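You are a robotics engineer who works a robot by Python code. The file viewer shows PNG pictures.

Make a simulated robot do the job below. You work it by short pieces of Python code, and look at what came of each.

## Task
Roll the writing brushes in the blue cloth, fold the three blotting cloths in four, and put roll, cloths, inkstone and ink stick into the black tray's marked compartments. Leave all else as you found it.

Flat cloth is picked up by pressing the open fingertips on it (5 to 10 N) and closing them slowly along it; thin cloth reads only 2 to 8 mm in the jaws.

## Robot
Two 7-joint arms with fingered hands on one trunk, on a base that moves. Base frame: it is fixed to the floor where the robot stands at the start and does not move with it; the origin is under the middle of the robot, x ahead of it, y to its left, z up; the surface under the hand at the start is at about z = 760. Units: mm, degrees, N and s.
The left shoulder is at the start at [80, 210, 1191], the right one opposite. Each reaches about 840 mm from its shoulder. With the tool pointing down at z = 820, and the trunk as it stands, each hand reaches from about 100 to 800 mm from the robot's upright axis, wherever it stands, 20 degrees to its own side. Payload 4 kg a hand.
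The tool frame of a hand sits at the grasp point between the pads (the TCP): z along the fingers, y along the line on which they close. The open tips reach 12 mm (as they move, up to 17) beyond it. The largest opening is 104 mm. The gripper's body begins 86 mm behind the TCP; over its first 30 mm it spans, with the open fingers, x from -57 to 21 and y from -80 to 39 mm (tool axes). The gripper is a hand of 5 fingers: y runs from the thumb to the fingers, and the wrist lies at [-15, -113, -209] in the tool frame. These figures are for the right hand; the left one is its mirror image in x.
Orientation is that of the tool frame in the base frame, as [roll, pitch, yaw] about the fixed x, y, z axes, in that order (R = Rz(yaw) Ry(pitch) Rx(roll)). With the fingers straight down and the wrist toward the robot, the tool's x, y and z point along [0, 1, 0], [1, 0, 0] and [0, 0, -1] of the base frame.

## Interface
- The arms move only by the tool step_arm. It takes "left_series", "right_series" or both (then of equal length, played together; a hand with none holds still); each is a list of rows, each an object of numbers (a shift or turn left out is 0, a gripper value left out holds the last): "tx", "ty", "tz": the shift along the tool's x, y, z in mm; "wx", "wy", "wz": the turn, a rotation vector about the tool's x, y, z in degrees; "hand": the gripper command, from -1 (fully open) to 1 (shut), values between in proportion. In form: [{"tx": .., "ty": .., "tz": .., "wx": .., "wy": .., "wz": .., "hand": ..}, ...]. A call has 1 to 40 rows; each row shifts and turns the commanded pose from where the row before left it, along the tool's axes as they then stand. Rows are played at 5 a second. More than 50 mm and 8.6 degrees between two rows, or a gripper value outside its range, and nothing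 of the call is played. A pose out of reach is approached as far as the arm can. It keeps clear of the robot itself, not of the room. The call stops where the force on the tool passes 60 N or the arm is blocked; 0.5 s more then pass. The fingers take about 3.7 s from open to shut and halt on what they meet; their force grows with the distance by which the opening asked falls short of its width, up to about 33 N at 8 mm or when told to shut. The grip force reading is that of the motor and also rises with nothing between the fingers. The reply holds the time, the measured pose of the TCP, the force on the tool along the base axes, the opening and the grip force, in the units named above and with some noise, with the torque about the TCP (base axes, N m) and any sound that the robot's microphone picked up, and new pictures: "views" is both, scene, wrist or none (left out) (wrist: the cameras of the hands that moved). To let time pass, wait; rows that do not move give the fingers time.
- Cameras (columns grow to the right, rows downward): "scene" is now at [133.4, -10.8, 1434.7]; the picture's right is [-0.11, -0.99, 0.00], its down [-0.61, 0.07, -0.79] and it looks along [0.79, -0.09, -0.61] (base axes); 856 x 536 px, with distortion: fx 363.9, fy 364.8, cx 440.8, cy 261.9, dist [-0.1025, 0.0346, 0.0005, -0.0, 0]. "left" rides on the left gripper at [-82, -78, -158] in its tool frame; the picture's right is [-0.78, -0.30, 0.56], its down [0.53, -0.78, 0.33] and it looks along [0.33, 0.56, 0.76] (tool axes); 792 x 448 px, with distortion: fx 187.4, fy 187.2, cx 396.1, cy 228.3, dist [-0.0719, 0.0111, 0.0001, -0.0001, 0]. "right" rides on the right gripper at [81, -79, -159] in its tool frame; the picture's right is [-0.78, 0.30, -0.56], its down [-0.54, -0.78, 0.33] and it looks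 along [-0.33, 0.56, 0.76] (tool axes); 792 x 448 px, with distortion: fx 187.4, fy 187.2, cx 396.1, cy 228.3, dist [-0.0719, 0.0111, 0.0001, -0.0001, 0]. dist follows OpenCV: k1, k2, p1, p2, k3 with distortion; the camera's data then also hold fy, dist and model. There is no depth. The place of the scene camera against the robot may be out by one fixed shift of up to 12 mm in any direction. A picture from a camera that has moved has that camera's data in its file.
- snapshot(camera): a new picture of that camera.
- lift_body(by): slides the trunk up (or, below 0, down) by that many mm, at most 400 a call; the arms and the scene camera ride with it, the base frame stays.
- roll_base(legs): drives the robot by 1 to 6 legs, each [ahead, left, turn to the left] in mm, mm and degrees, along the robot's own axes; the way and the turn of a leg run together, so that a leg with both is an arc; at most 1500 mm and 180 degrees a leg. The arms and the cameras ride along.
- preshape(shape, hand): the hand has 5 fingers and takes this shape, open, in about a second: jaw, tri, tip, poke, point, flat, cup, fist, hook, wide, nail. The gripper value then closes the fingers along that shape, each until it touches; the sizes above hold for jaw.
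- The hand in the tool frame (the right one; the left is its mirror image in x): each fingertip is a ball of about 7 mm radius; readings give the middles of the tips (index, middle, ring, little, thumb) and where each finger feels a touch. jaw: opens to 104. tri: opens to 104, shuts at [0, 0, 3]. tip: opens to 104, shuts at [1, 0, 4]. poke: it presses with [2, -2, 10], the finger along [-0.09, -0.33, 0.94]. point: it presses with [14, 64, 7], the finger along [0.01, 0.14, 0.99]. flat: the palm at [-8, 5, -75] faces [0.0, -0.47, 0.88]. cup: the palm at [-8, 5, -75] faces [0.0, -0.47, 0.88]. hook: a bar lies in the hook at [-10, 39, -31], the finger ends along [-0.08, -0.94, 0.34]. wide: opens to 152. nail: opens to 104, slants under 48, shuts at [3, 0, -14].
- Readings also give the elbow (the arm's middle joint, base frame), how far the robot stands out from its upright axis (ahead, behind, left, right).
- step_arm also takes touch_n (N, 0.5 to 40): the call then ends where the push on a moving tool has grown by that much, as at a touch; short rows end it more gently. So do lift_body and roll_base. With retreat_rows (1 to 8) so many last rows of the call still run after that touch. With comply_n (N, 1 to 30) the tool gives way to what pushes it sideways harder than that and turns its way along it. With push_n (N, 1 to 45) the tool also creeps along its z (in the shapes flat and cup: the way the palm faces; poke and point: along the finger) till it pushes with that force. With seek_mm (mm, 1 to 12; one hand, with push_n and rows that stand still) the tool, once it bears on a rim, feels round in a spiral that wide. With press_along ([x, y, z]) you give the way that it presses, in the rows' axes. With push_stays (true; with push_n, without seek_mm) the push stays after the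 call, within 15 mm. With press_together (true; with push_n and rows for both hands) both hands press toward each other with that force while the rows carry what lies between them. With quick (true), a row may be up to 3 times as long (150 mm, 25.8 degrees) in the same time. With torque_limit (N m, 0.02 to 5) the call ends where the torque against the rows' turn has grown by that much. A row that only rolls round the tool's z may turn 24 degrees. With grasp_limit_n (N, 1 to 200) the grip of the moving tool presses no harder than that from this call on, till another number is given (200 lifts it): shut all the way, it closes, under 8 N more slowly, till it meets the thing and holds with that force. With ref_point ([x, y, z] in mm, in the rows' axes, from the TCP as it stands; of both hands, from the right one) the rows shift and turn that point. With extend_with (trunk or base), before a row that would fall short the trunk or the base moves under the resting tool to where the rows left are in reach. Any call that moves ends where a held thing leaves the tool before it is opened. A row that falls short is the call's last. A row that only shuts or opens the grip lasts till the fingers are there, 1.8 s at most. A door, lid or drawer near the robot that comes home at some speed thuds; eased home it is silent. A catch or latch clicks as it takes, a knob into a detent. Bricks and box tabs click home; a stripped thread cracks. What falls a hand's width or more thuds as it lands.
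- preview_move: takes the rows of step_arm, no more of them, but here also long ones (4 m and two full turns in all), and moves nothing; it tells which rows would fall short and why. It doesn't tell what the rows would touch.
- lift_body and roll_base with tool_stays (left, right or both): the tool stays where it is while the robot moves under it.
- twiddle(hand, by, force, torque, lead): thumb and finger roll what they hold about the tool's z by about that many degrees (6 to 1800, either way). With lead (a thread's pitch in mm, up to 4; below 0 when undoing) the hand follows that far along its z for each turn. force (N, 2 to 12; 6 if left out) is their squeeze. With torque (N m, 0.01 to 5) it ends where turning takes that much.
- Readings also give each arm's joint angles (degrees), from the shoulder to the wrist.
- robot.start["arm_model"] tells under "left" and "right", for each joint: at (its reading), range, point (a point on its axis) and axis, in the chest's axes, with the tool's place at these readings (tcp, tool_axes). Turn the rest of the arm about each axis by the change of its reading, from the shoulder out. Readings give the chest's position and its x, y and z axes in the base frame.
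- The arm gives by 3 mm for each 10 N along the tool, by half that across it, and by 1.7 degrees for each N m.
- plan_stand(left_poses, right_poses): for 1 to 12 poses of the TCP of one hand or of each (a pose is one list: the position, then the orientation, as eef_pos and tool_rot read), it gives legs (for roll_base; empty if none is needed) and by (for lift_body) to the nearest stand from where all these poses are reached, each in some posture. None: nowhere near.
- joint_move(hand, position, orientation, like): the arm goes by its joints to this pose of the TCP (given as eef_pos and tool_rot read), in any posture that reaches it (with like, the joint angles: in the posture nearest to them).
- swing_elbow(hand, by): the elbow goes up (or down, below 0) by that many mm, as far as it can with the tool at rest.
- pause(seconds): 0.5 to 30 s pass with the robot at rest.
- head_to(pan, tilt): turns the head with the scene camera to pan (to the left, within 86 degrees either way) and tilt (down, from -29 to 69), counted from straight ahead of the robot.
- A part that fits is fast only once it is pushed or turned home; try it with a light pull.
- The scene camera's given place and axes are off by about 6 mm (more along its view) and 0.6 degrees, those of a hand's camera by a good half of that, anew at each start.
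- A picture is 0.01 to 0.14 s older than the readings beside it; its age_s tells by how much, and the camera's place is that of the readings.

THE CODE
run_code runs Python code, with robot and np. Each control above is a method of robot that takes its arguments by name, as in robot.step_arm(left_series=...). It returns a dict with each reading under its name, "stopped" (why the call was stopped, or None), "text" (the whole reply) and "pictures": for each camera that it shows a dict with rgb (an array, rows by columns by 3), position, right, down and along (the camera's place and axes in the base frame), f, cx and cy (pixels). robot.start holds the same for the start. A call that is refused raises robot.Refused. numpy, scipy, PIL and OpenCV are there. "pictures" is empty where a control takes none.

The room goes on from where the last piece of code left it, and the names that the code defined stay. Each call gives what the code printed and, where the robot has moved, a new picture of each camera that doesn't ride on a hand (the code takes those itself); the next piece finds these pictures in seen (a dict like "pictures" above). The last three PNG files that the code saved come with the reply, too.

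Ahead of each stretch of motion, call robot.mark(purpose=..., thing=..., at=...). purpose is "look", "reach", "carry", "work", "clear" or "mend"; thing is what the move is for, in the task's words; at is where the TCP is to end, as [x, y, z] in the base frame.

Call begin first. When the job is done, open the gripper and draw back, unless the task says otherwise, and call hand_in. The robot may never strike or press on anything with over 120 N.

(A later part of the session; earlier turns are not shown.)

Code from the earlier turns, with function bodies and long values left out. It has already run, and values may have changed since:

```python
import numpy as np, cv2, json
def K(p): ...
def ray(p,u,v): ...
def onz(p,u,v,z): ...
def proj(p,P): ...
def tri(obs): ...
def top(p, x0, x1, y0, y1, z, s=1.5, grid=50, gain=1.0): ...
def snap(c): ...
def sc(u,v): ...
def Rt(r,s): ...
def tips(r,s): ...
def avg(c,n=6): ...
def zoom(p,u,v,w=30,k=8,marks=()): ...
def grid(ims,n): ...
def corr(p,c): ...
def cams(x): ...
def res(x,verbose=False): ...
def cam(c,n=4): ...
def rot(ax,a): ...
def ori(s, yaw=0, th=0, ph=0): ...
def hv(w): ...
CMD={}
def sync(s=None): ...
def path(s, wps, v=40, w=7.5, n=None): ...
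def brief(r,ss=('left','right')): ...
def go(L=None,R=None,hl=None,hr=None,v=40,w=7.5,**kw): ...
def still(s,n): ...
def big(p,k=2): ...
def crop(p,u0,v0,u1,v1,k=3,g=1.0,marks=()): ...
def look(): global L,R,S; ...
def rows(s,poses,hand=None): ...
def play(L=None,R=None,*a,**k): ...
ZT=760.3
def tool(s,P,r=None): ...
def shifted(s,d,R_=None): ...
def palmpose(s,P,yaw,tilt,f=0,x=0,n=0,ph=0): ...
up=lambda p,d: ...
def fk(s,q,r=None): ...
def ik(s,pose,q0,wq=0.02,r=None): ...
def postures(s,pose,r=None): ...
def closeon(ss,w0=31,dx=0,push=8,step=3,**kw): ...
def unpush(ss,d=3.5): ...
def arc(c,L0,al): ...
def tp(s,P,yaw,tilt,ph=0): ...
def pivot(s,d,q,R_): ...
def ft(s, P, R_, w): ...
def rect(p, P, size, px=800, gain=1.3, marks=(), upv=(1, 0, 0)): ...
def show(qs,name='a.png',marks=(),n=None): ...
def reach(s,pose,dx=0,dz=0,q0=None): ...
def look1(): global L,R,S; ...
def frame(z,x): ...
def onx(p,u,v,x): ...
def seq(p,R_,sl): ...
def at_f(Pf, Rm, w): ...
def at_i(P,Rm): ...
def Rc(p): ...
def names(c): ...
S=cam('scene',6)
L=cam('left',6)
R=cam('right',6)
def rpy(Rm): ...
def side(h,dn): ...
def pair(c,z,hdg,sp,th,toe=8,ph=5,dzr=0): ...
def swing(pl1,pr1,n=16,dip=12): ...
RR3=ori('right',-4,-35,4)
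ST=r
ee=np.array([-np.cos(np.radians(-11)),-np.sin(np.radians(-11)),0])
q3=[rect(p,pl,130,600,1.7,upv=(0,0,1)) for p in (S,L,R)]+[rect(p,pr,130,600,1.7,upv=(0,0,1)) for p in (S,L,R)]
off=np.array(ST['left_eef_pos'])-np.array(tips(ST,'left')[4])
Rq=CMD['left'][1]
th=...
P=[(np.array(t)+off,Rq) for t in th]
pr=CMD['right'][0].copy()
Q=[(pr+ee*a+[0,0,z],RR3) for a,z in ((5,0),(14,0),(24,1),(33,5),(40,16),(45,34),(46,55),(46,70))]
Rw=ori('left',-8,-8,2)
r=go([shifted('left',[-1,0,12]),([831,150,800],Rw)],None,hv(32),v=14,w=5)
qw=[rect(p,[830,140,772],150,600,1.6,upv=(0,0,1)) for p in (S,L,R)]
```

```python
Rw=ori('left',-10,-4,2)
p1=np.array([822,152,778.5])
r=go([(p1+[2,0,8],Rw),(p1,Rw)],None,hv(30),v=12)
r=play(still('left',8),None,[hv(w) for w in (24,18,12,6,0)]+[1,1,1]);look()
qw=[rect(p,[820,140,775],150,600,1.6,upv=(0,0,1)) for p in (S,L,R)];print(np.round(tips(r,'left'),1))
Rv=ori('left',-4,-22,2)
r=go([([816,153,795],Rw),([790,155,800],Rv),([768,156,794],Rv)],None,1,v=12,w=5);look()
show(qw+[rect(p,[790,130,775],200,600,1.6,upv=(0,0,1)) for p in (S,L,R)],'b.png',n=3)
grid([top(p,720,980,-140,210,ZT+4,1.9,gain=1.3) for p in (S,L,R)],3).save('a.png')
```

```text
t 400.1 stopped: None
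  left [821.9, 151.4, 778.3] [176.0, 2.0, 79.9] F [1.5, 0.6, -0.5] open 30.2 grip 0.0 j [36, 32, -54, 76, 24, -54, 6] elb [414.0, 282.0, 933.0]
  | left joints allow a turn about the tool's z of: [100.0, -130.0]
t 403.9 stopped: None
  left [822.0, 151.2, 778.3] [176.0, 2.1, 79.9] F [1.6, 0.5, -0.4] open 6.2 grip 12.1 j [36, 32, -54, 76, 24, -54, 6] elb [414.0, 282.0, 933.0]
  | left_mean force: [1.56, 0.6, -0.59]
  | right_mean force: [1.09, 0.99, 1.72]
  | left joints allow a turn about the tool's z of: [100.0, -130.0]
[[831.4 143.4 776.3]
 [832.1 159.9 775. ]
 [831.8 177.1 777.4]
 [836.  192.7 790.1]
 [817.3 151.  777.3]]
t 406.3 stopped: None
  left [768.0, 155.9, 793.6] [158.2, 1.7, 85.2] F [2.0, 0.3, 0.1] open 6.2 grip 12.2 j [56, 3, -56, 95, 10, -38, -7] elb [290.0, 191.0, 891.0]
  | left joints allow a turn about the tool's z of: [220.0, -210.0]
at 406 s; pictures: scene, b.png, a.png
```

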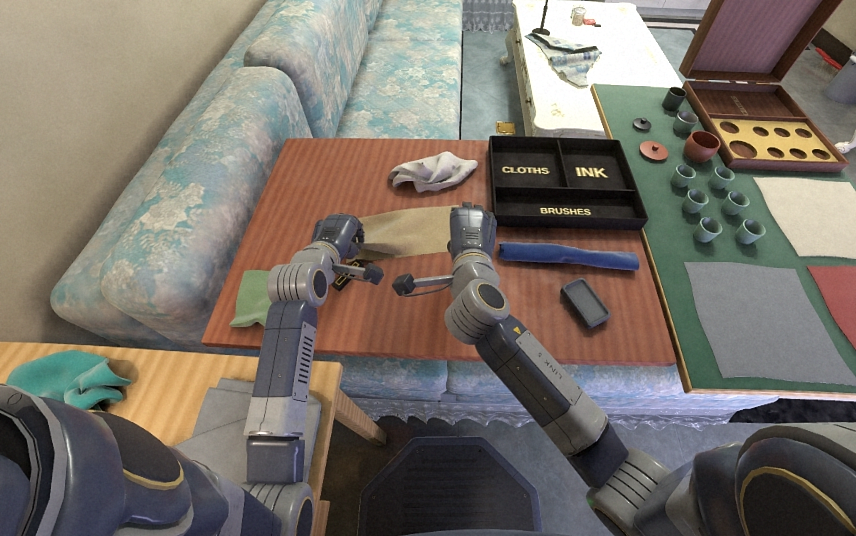

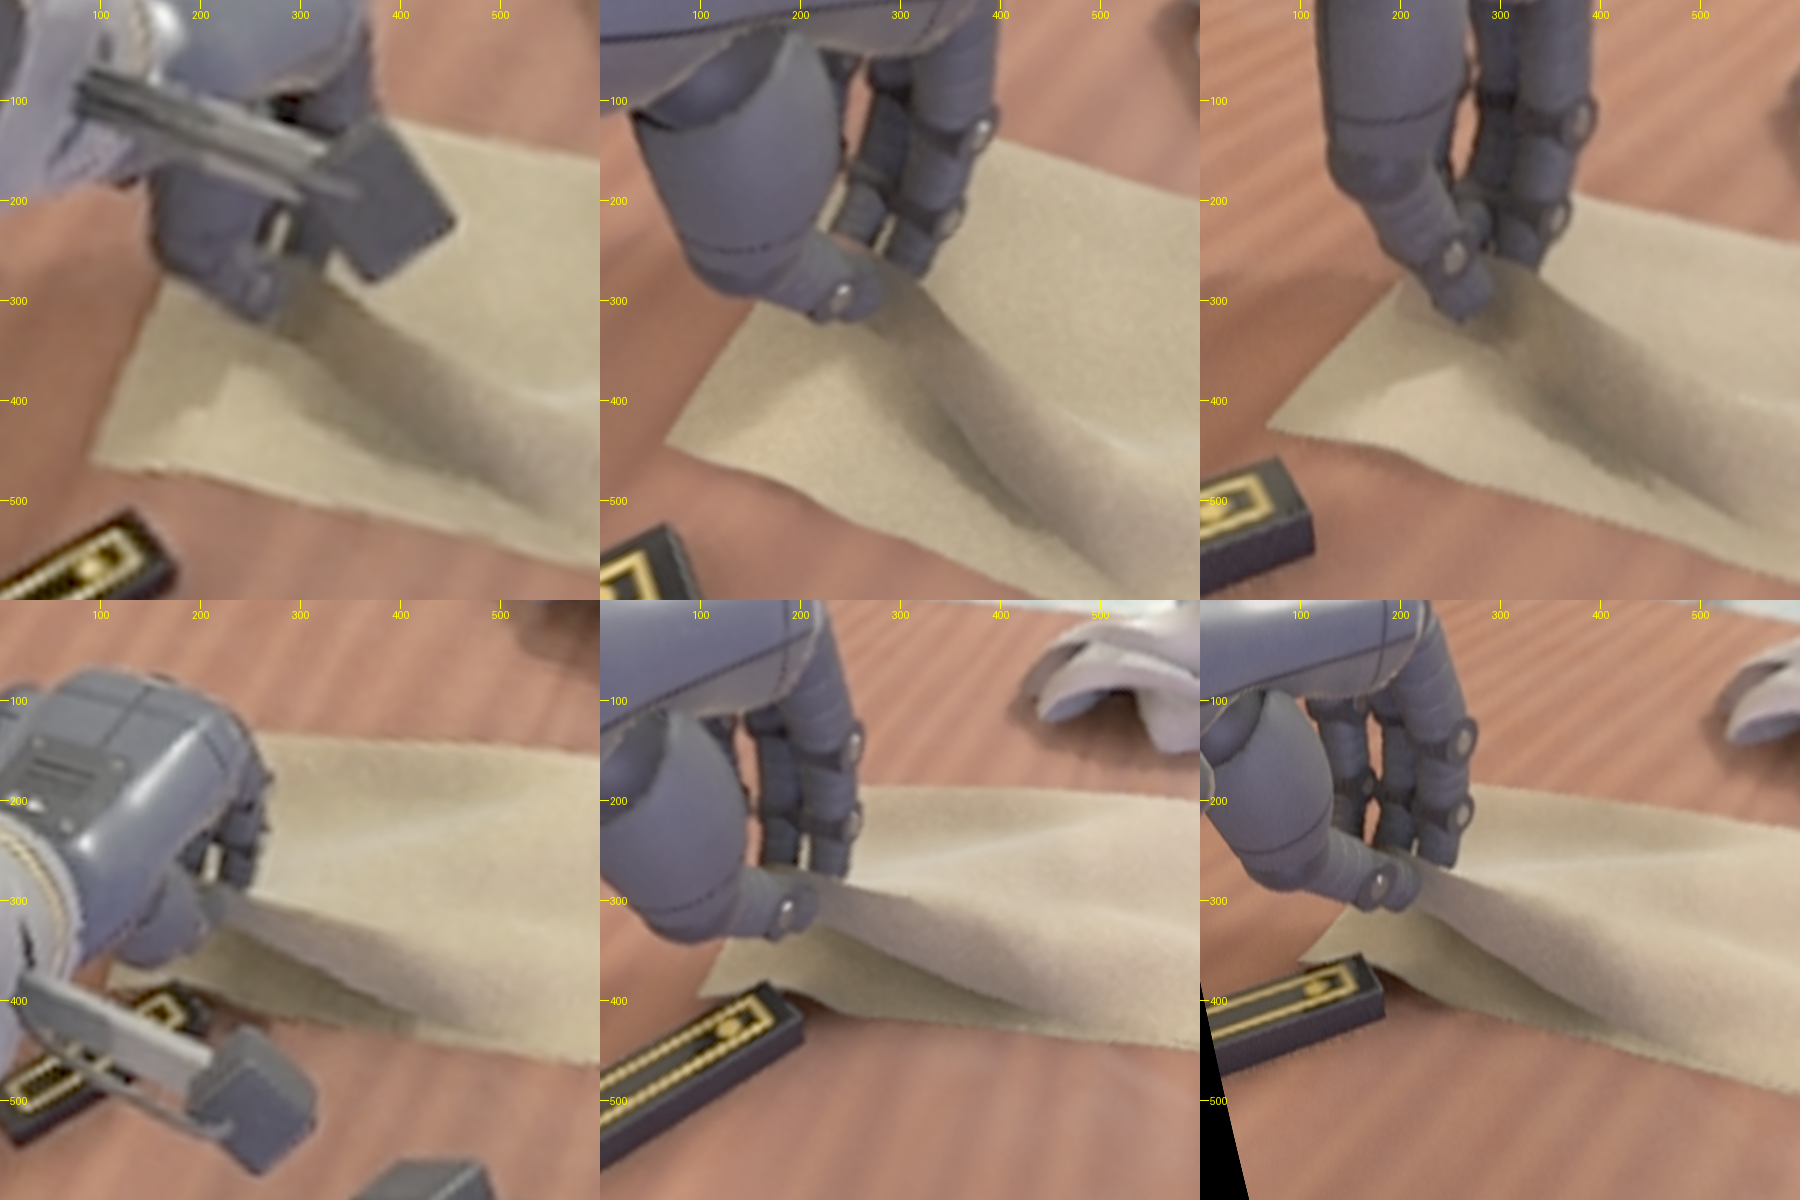

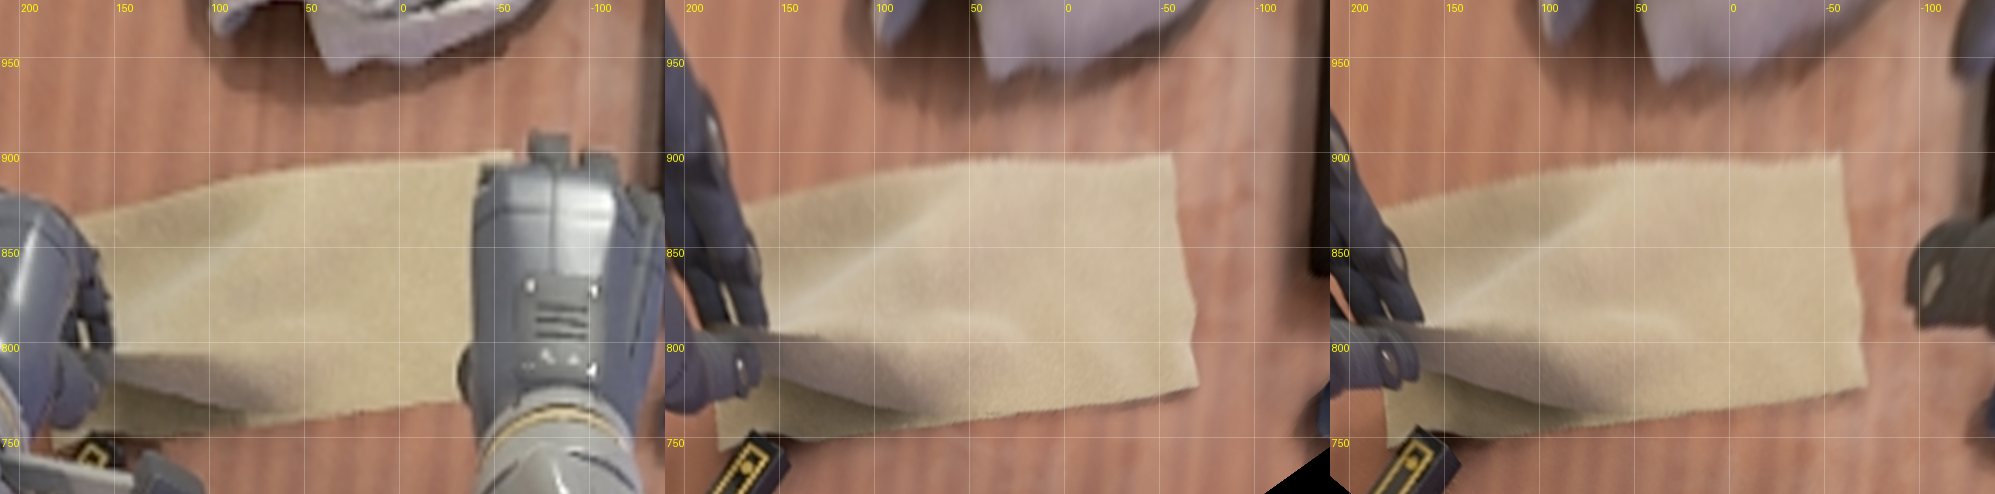

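```python
Rv2=ori('left',2,-5,2);Rv3=ori('left',4,12,2)
r=go([([755,157,793],Rv),([757,157,788],Rv2),([770,158,781],Rv3)],None,1,v=9,w=5)
r=play([shifted('left',d) for d in ([0,0,0],[1,0,-1],[3,0,-1],[3,0,2],[3,0,12],[3,0,26])],None,[hv(8),hv(16),hv(22),hv(26)]);look()
show([rect(p,[790,130,775],200,600,1.6,upv=(0,0,1)) for p in (S,L,R)],'b.png',n=3)
grid([top(p,700,960,-140,210,ZT+4,1.9,gain=1.3) for p in (S,L,R)],3).save('a.png')
```

```text
t 408.8 stopped: None
  left [770.4, 158.3, 780.9] [-168.0, 1.7, 94.6] F [0.0, 0.0, -0.3] open 6.2 grip 12.4 j [33, 34, -52, 79, 18, -77, 24] elb [427.0, 280.0, 937.1]
  | left joints allow a turn about the tool's z of: [100.0, -110.0]
t 410.6 stopped: None
  left [772.4, 157.4, 807.1] [-168.2, 1.7, 94.5] F [0.7, 1.2, -0.9] open 24.6 grip 0.0 j [33, 37, -53, 82, 20, -81, 26] elb [437.0, 286.0, 946.0]
  | left joints allow a turn about the tool's z of: [110.0, -110.0]
at 411 s; pictures: scene, b.png, a.png
```

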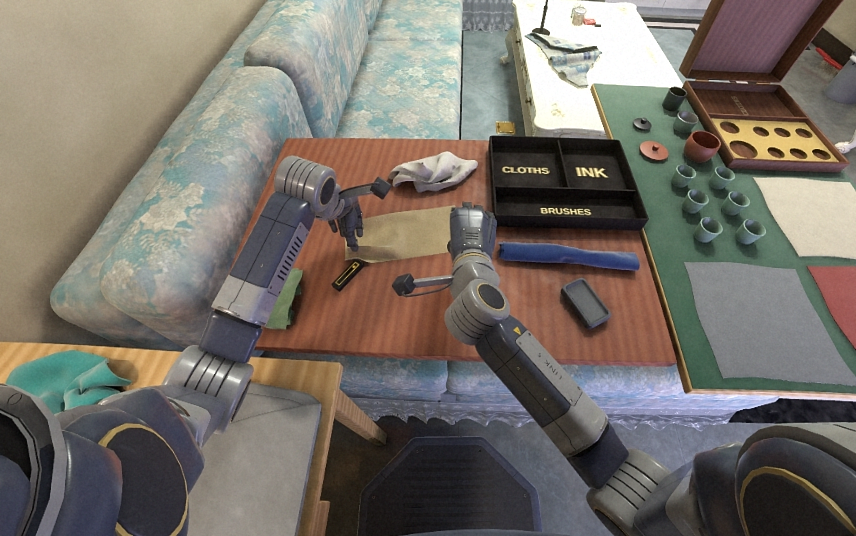

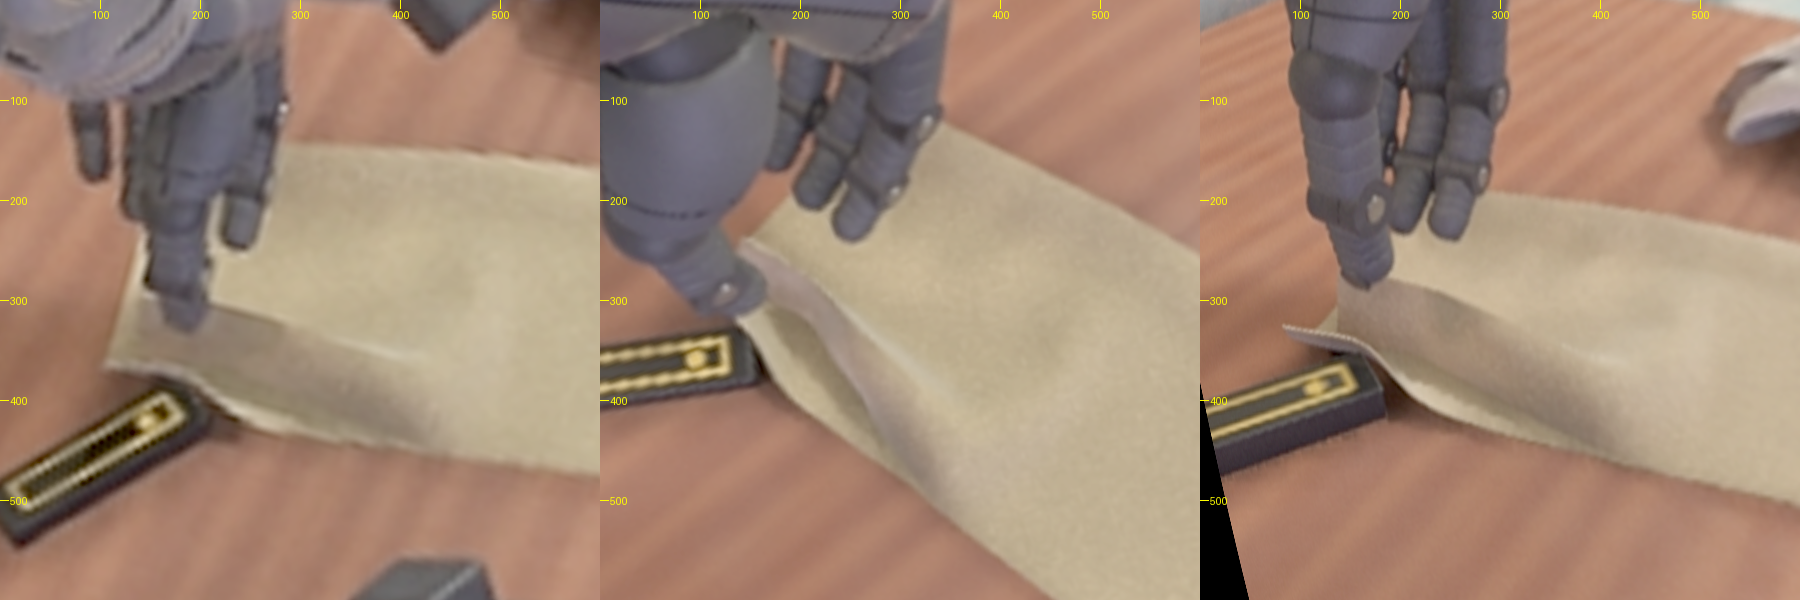

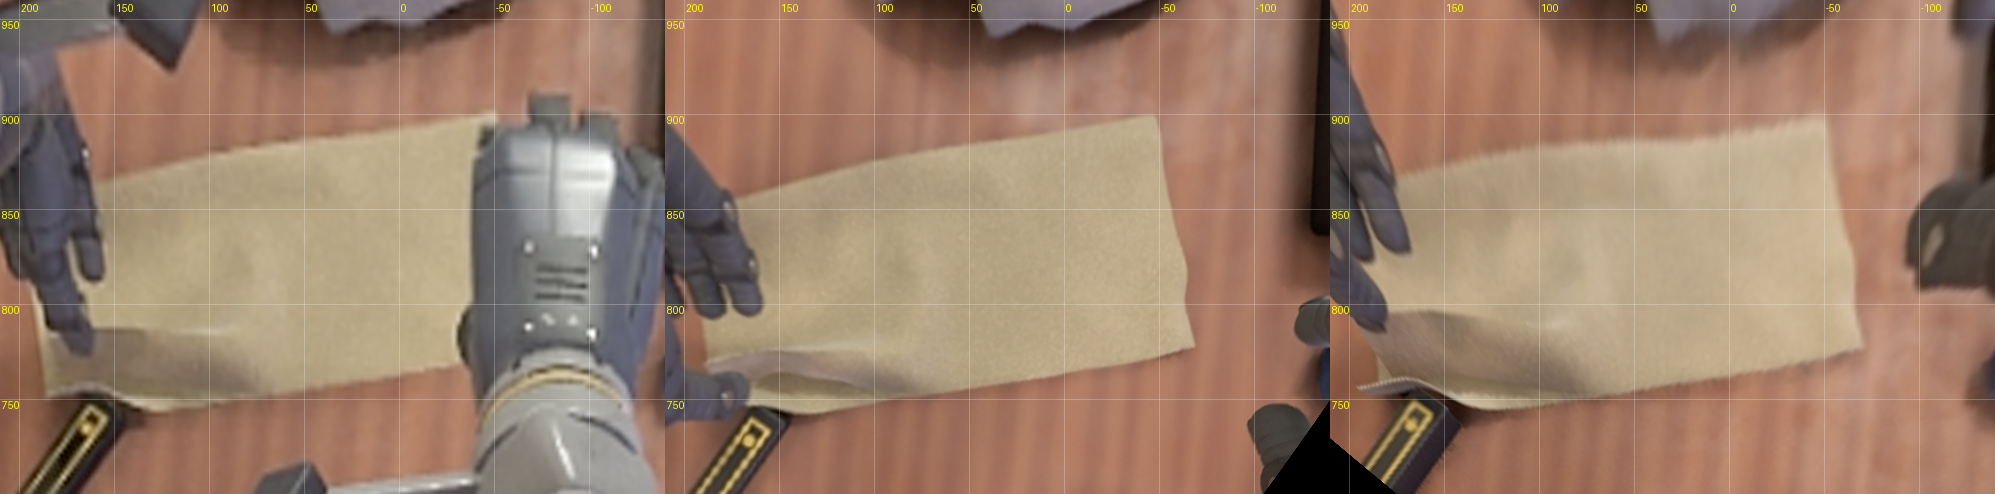

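```python
RC2=ori('left',-80.5,-1.0,1.5)
robot.mark(purpose='reach',thing='beige blotting cloth',at=[815,66,800])
r=go([([790,125,830],ori('left',-30,3,2)),([815,66,803],RC2)],[([770,-130,885],ori('right',10,-28,2)),([835,-150,890],ori('right',30,-20,0))],hv(60),hv(30),v=35);look()
grid([top(p,700,960,-110,240,765,1.9,gain=1.3) for p in (S,L,R)],3).save('a.png')
qb=[rect(p,[1010,0,780],280,640,1.0) for p in (S,L,R)];show(qb,'b.png')
```

```text
t 414.2 stopped: None
  left [815.0, 65.4, 802.2] [179.1, 1.4, 9.5] F [0.2, 1.6, -0.9] open 59.8 grip 0.0 j [18, 55, -49, 44, 75, -75, -72] elb [524.0, 267.0, 1009.0]
  right [834.8, -151.2, 889.4] [159.9, -0.1, 119.9] F [0.9, 1.5, 0.7] open 30.2 grip 0.0 j [21, 28, -26, 86, 35, -58, -24] elb [416.0, -294.0, 919.0]
  | left joints allow a turn about the tool's z of: [30.0, -180.0]
  | right joints allow a turn about the tool's z of: [200.0, -150.0]
at 414 s; pictures: scene, a.png, b.png
```

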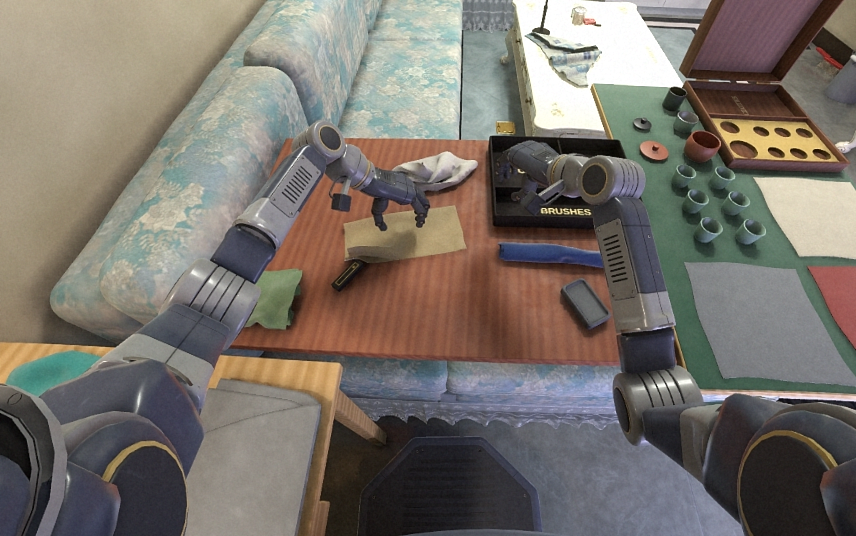

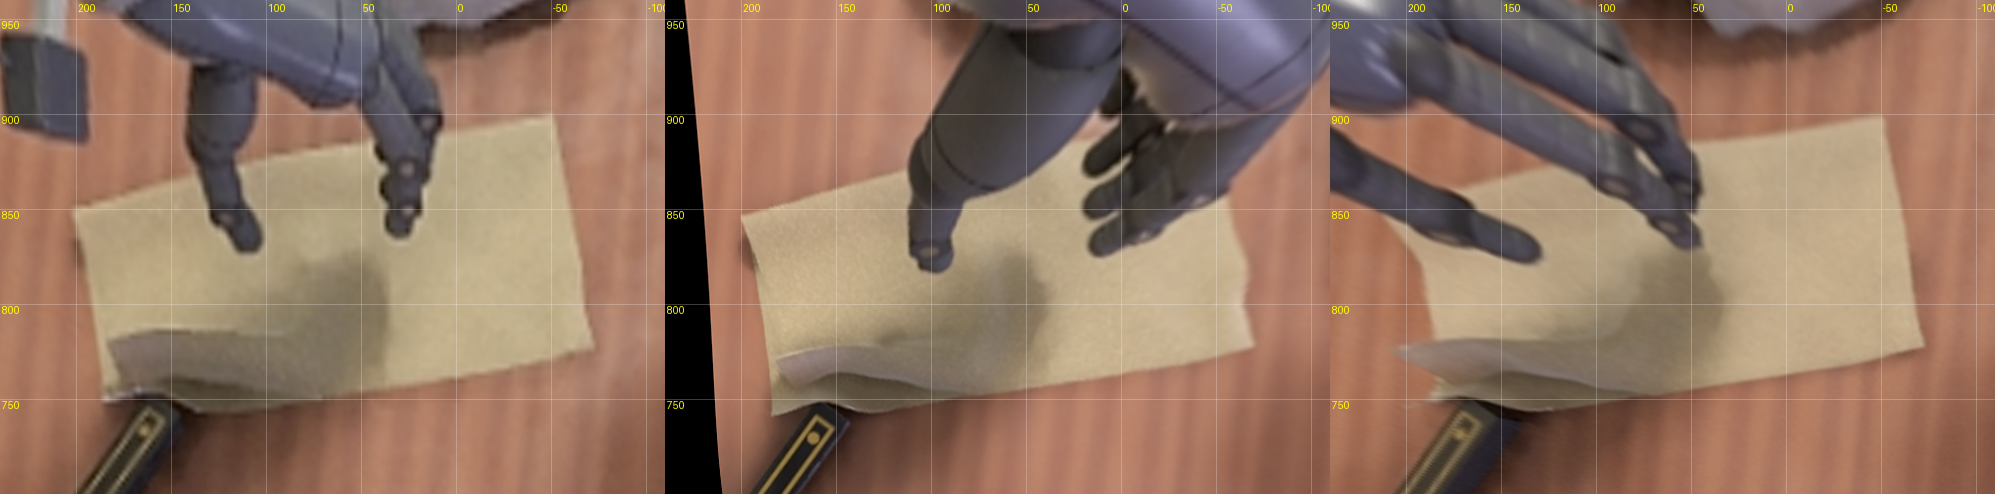

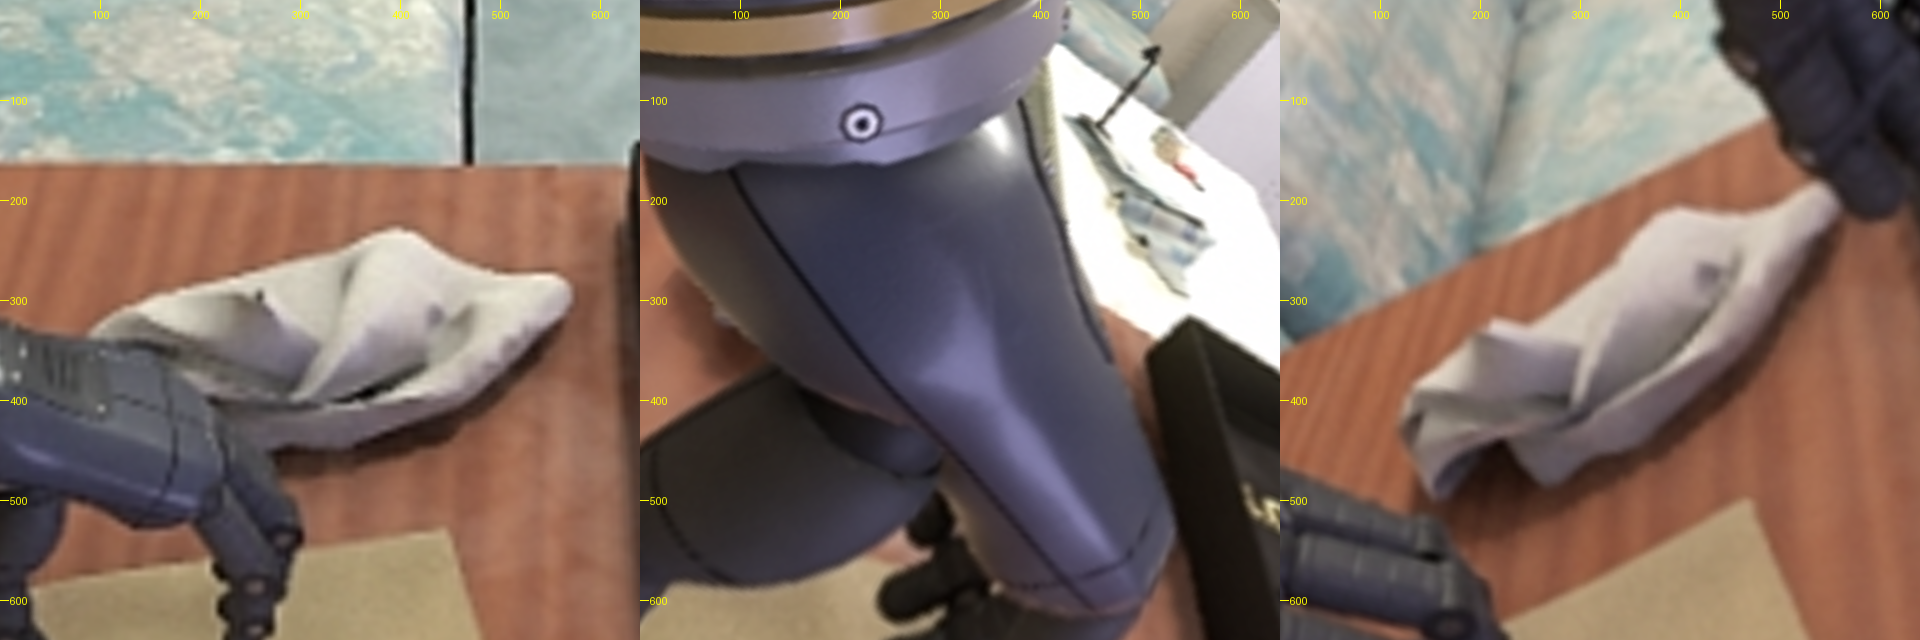

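```python
robot.mark(purpose='work',thing='beige blotting cloth',at=[815,65,773])
r=go([([815,66,777],RC2)],None,hv(60),v=14)
r=play(still('left',4),None,hv(60),push_n=9);unpush(['left'])
r=closeon(['left'],58,push=9,step=5);look();print(np.round(tips(r,'left'),1))
grid([top(p,700,960,-110,240,765,1.9,gain=1.3) for p in (S,L,R)],3).save('a.png')
show([rect(p,[815,65,775],260,600,1.5) for p in (S,L,R)],'b.png')
```

```text
t 415.2 stopped: None
  left [815.4, 65.5, 776.3] [179.1, 1.5, 9.5] F [1.3, 1.4, -0.5] open 59.8 grip 0.1 j [16, 54, -49, 39, 75, -72, -76] elb [523.0, 259.0, 1005.0]
  | left joints allow a turn about the tool's z of: [20.0, -170.0]
t 416.5 stopped: None
  left [815.3, 64.9, 772.7] [179.2, 1.3, 9.5] F [-0.5, 1.7, 9.1] open 60.0 grip 0.0 j [16, 54, -48, 38, 75, -72, -77] elb [523.0, 257.0, 1004.0]
  | left_mean force: [-0.1, 1.35, 6.73]
  | right_mean force: [1.02, 1.33, 0.53]
  | left joints allow a turn about the tool's z of: [20.0, -170.0]
t 420.6 stopped: None
  left [815.8, 63.5, 771.8] [178.7, 1.4, 9.6] F [0.1, 0.4, 9.9] open 14.0 grip 11.8 j [16, 54, -48, 38, 75, -72, -77] elb [523.0, 257.0, 1004.0]
  | left_mean force: [0.25, 0.45, 8.73]
  | right_mean force: [1.08, 1.25, 0.36]
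  | left joints allow a turn about the tool's z of: [20.0, -170.0]
[[811.7  51.3 769.5]
 [829.   50.5 768.4]
 [843.8  57.9 771.1]
 [860.4  58.9 782.9]
 [813.9  67.7 771.1]]
at 421 s; pictures: scene, a.png, b.png
```

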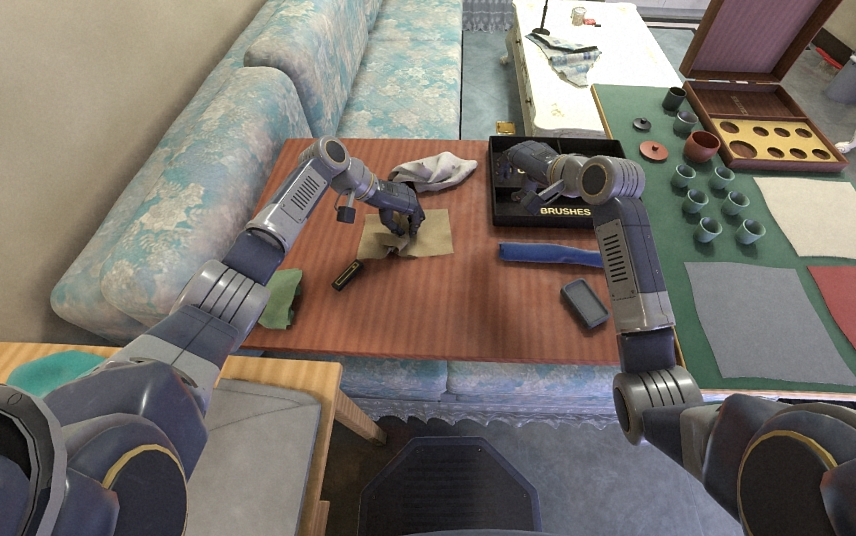

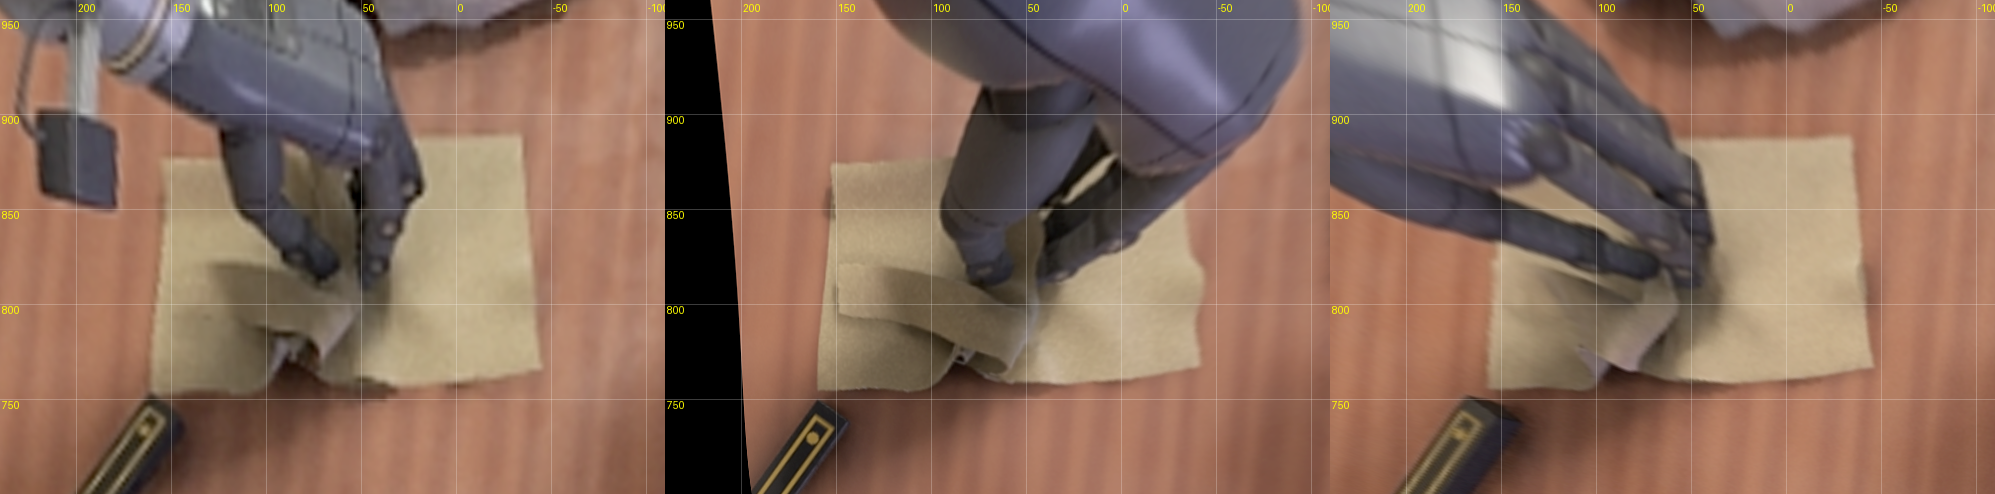

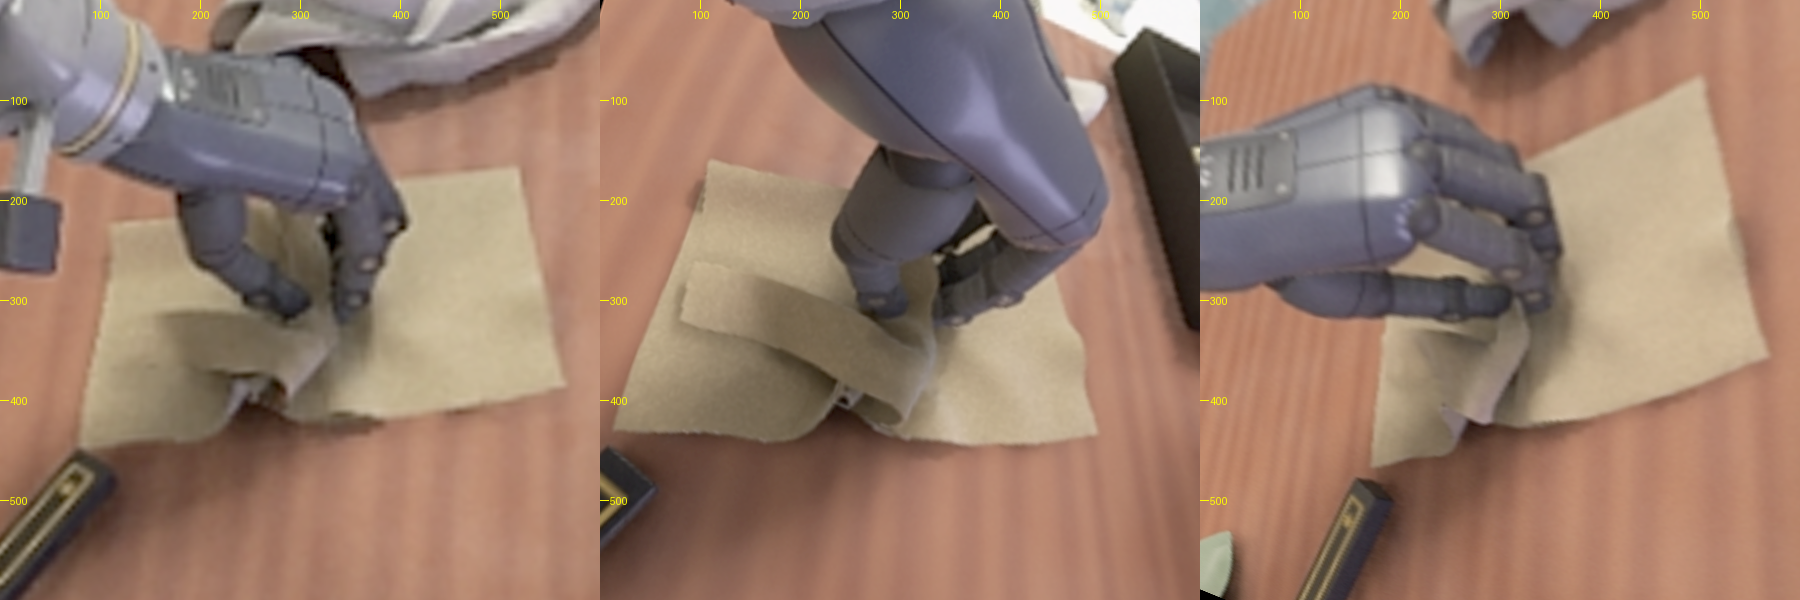

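```python
sync('left');p0=CMD['left'][0].copy()
robot.mark(purpose='work',thing='beige blotting cloth',at=[816,64,910])
r=play([(p0+[0,0,z],RC2) for z in (5,15,30,48,68,88,108,126,138,144)],None,1);sync('left');look()
show([rect(p,[815,64,860],260,600,1.4,upv=(0,0,1)) for p in (S,L,R)],'b.png')
```

```text
t 423.2 stopped: None
  left [814.9, 64.2, 910.6] [179.2, 1.5, 9.5] F [1.7, 1.1, -0.2] open 10.0 grip 11.9 j [20, 62, -47, 54, 75, -85, -60] elb [540.0, 281.0, 1040.0]
  | left joints allow a turn about the tool's z of: [40.0, -190.0]
at 424 s; pictures: scene, b.png
```

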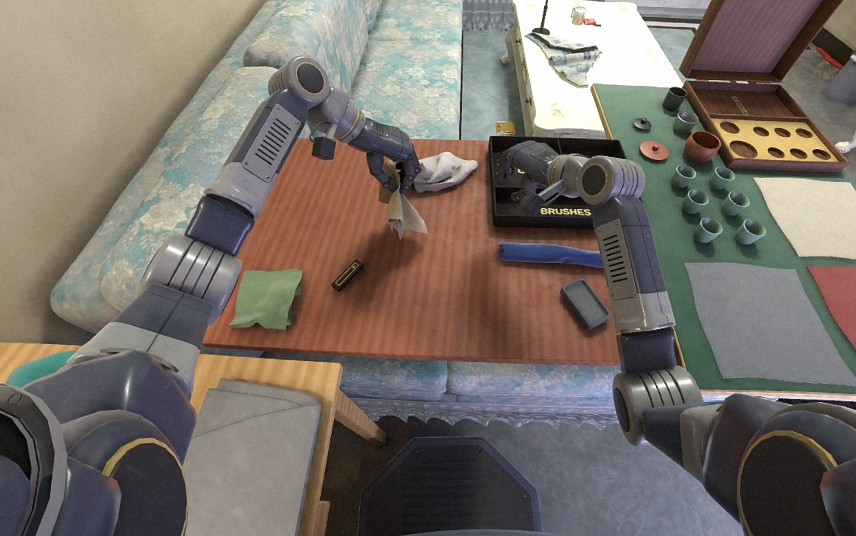

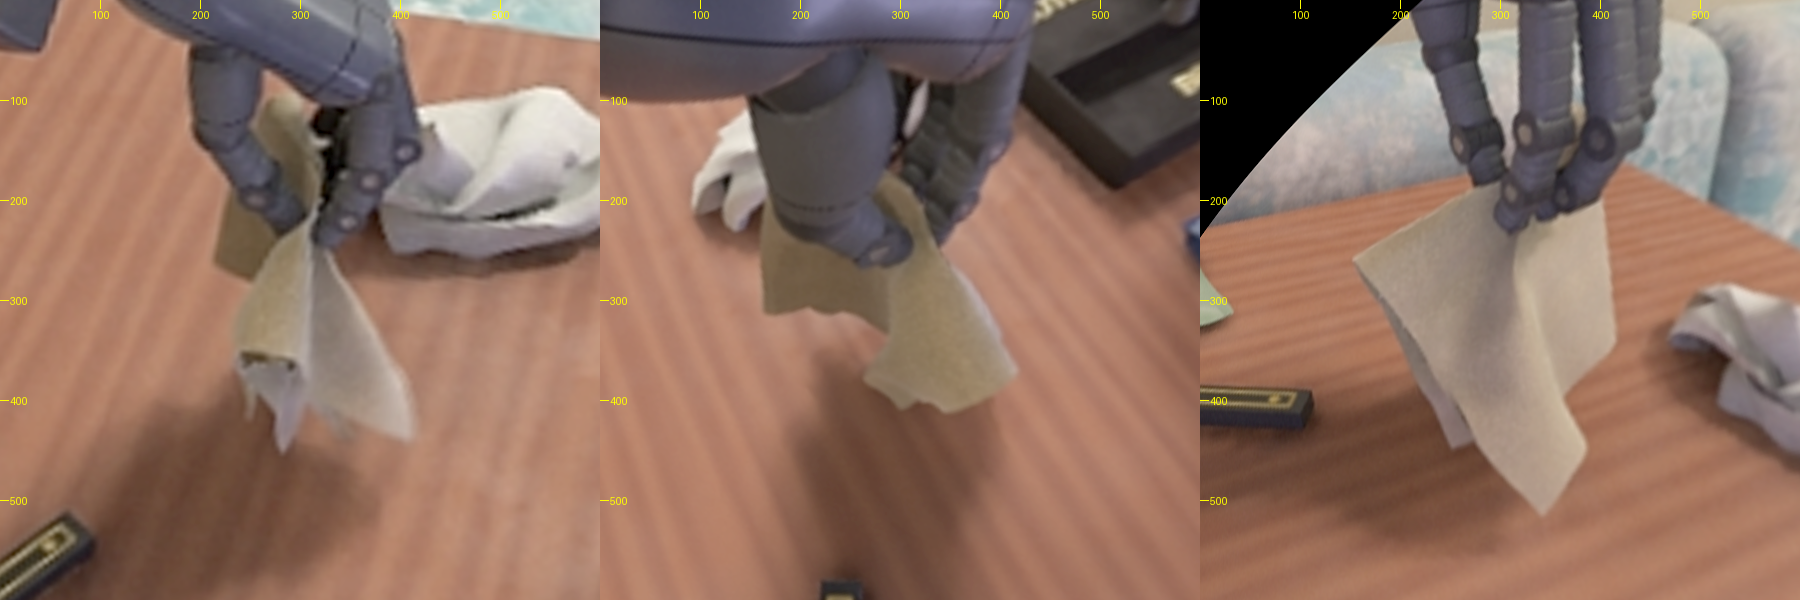

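```python
robot.mark(purpose='work',thing='beige blotting cloth',at=[797,325,785])
A=[([875,205,925],ori('left',-38,-10,6)),([965,315,905],ori('left',-6,-22,12))]
B=[([925,322,874],ori('left',0,-26,12)),([858,325,828],ori('left',0,-30,8)),([797,325,785],ori('left',0,-33,2))]
r=go(A+B,None,1,v=26,prev=True)
if 'every row' in r['text']:
    r=go(A,None,1,v=32);look1()
    qa=[rect(p,[965,315,850],260,600,1.4,upv=(0,0,1)) for p in (S,L,R)]
    r=go(B,None,1,v=20);look()
    show(qa+[rect(p,[850,320,775],240,600,1.4,upv=(0,0,1)) for p in (S,L,R)],'b.png',n=3)
    grid([top(p,720,980,200,450,766,2.4,gain=1.3) for p in (S,L,R)],3).save('a.png')
```

```text
every row is in reach
left fingertips at the last pose, as now bent (base frame): [[809.0, 320.0, 788.0], [809.0, 337.0, 789.0], [805.0, 354.0, 788.0], [800.0, 369.0, 799.0], [794.0, 325.0, 783.0]]
t 427.2 stopped: None
  left [965.4, 315.5, 904.6] [157.7, 11.0, 79.2] F [0.4, 0.3, 0.5] open 10.0 grip 12.3 j [34, 57, -30, 40, 65, -45, -36] elb [499.0, 322.0, 1016.0]
  | left joints allow a turn about the tool's z of: [30.0, -100.0]
t 430.8 stopped: None
  left [797.3, 326.2, 786.1] [147.1, 1.6, 88.7] F [2.2, 0.8, 1.1] open 9.0 grip 11.9 j [58, 11, -33, 78, 61, -32, -59] elb [315.0, 220.0, 894.0]
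  | left joints allow a turn about the tool's z of: [180.0, -10.0]
at 431 s; pictures: scene, b.png, a.png
```

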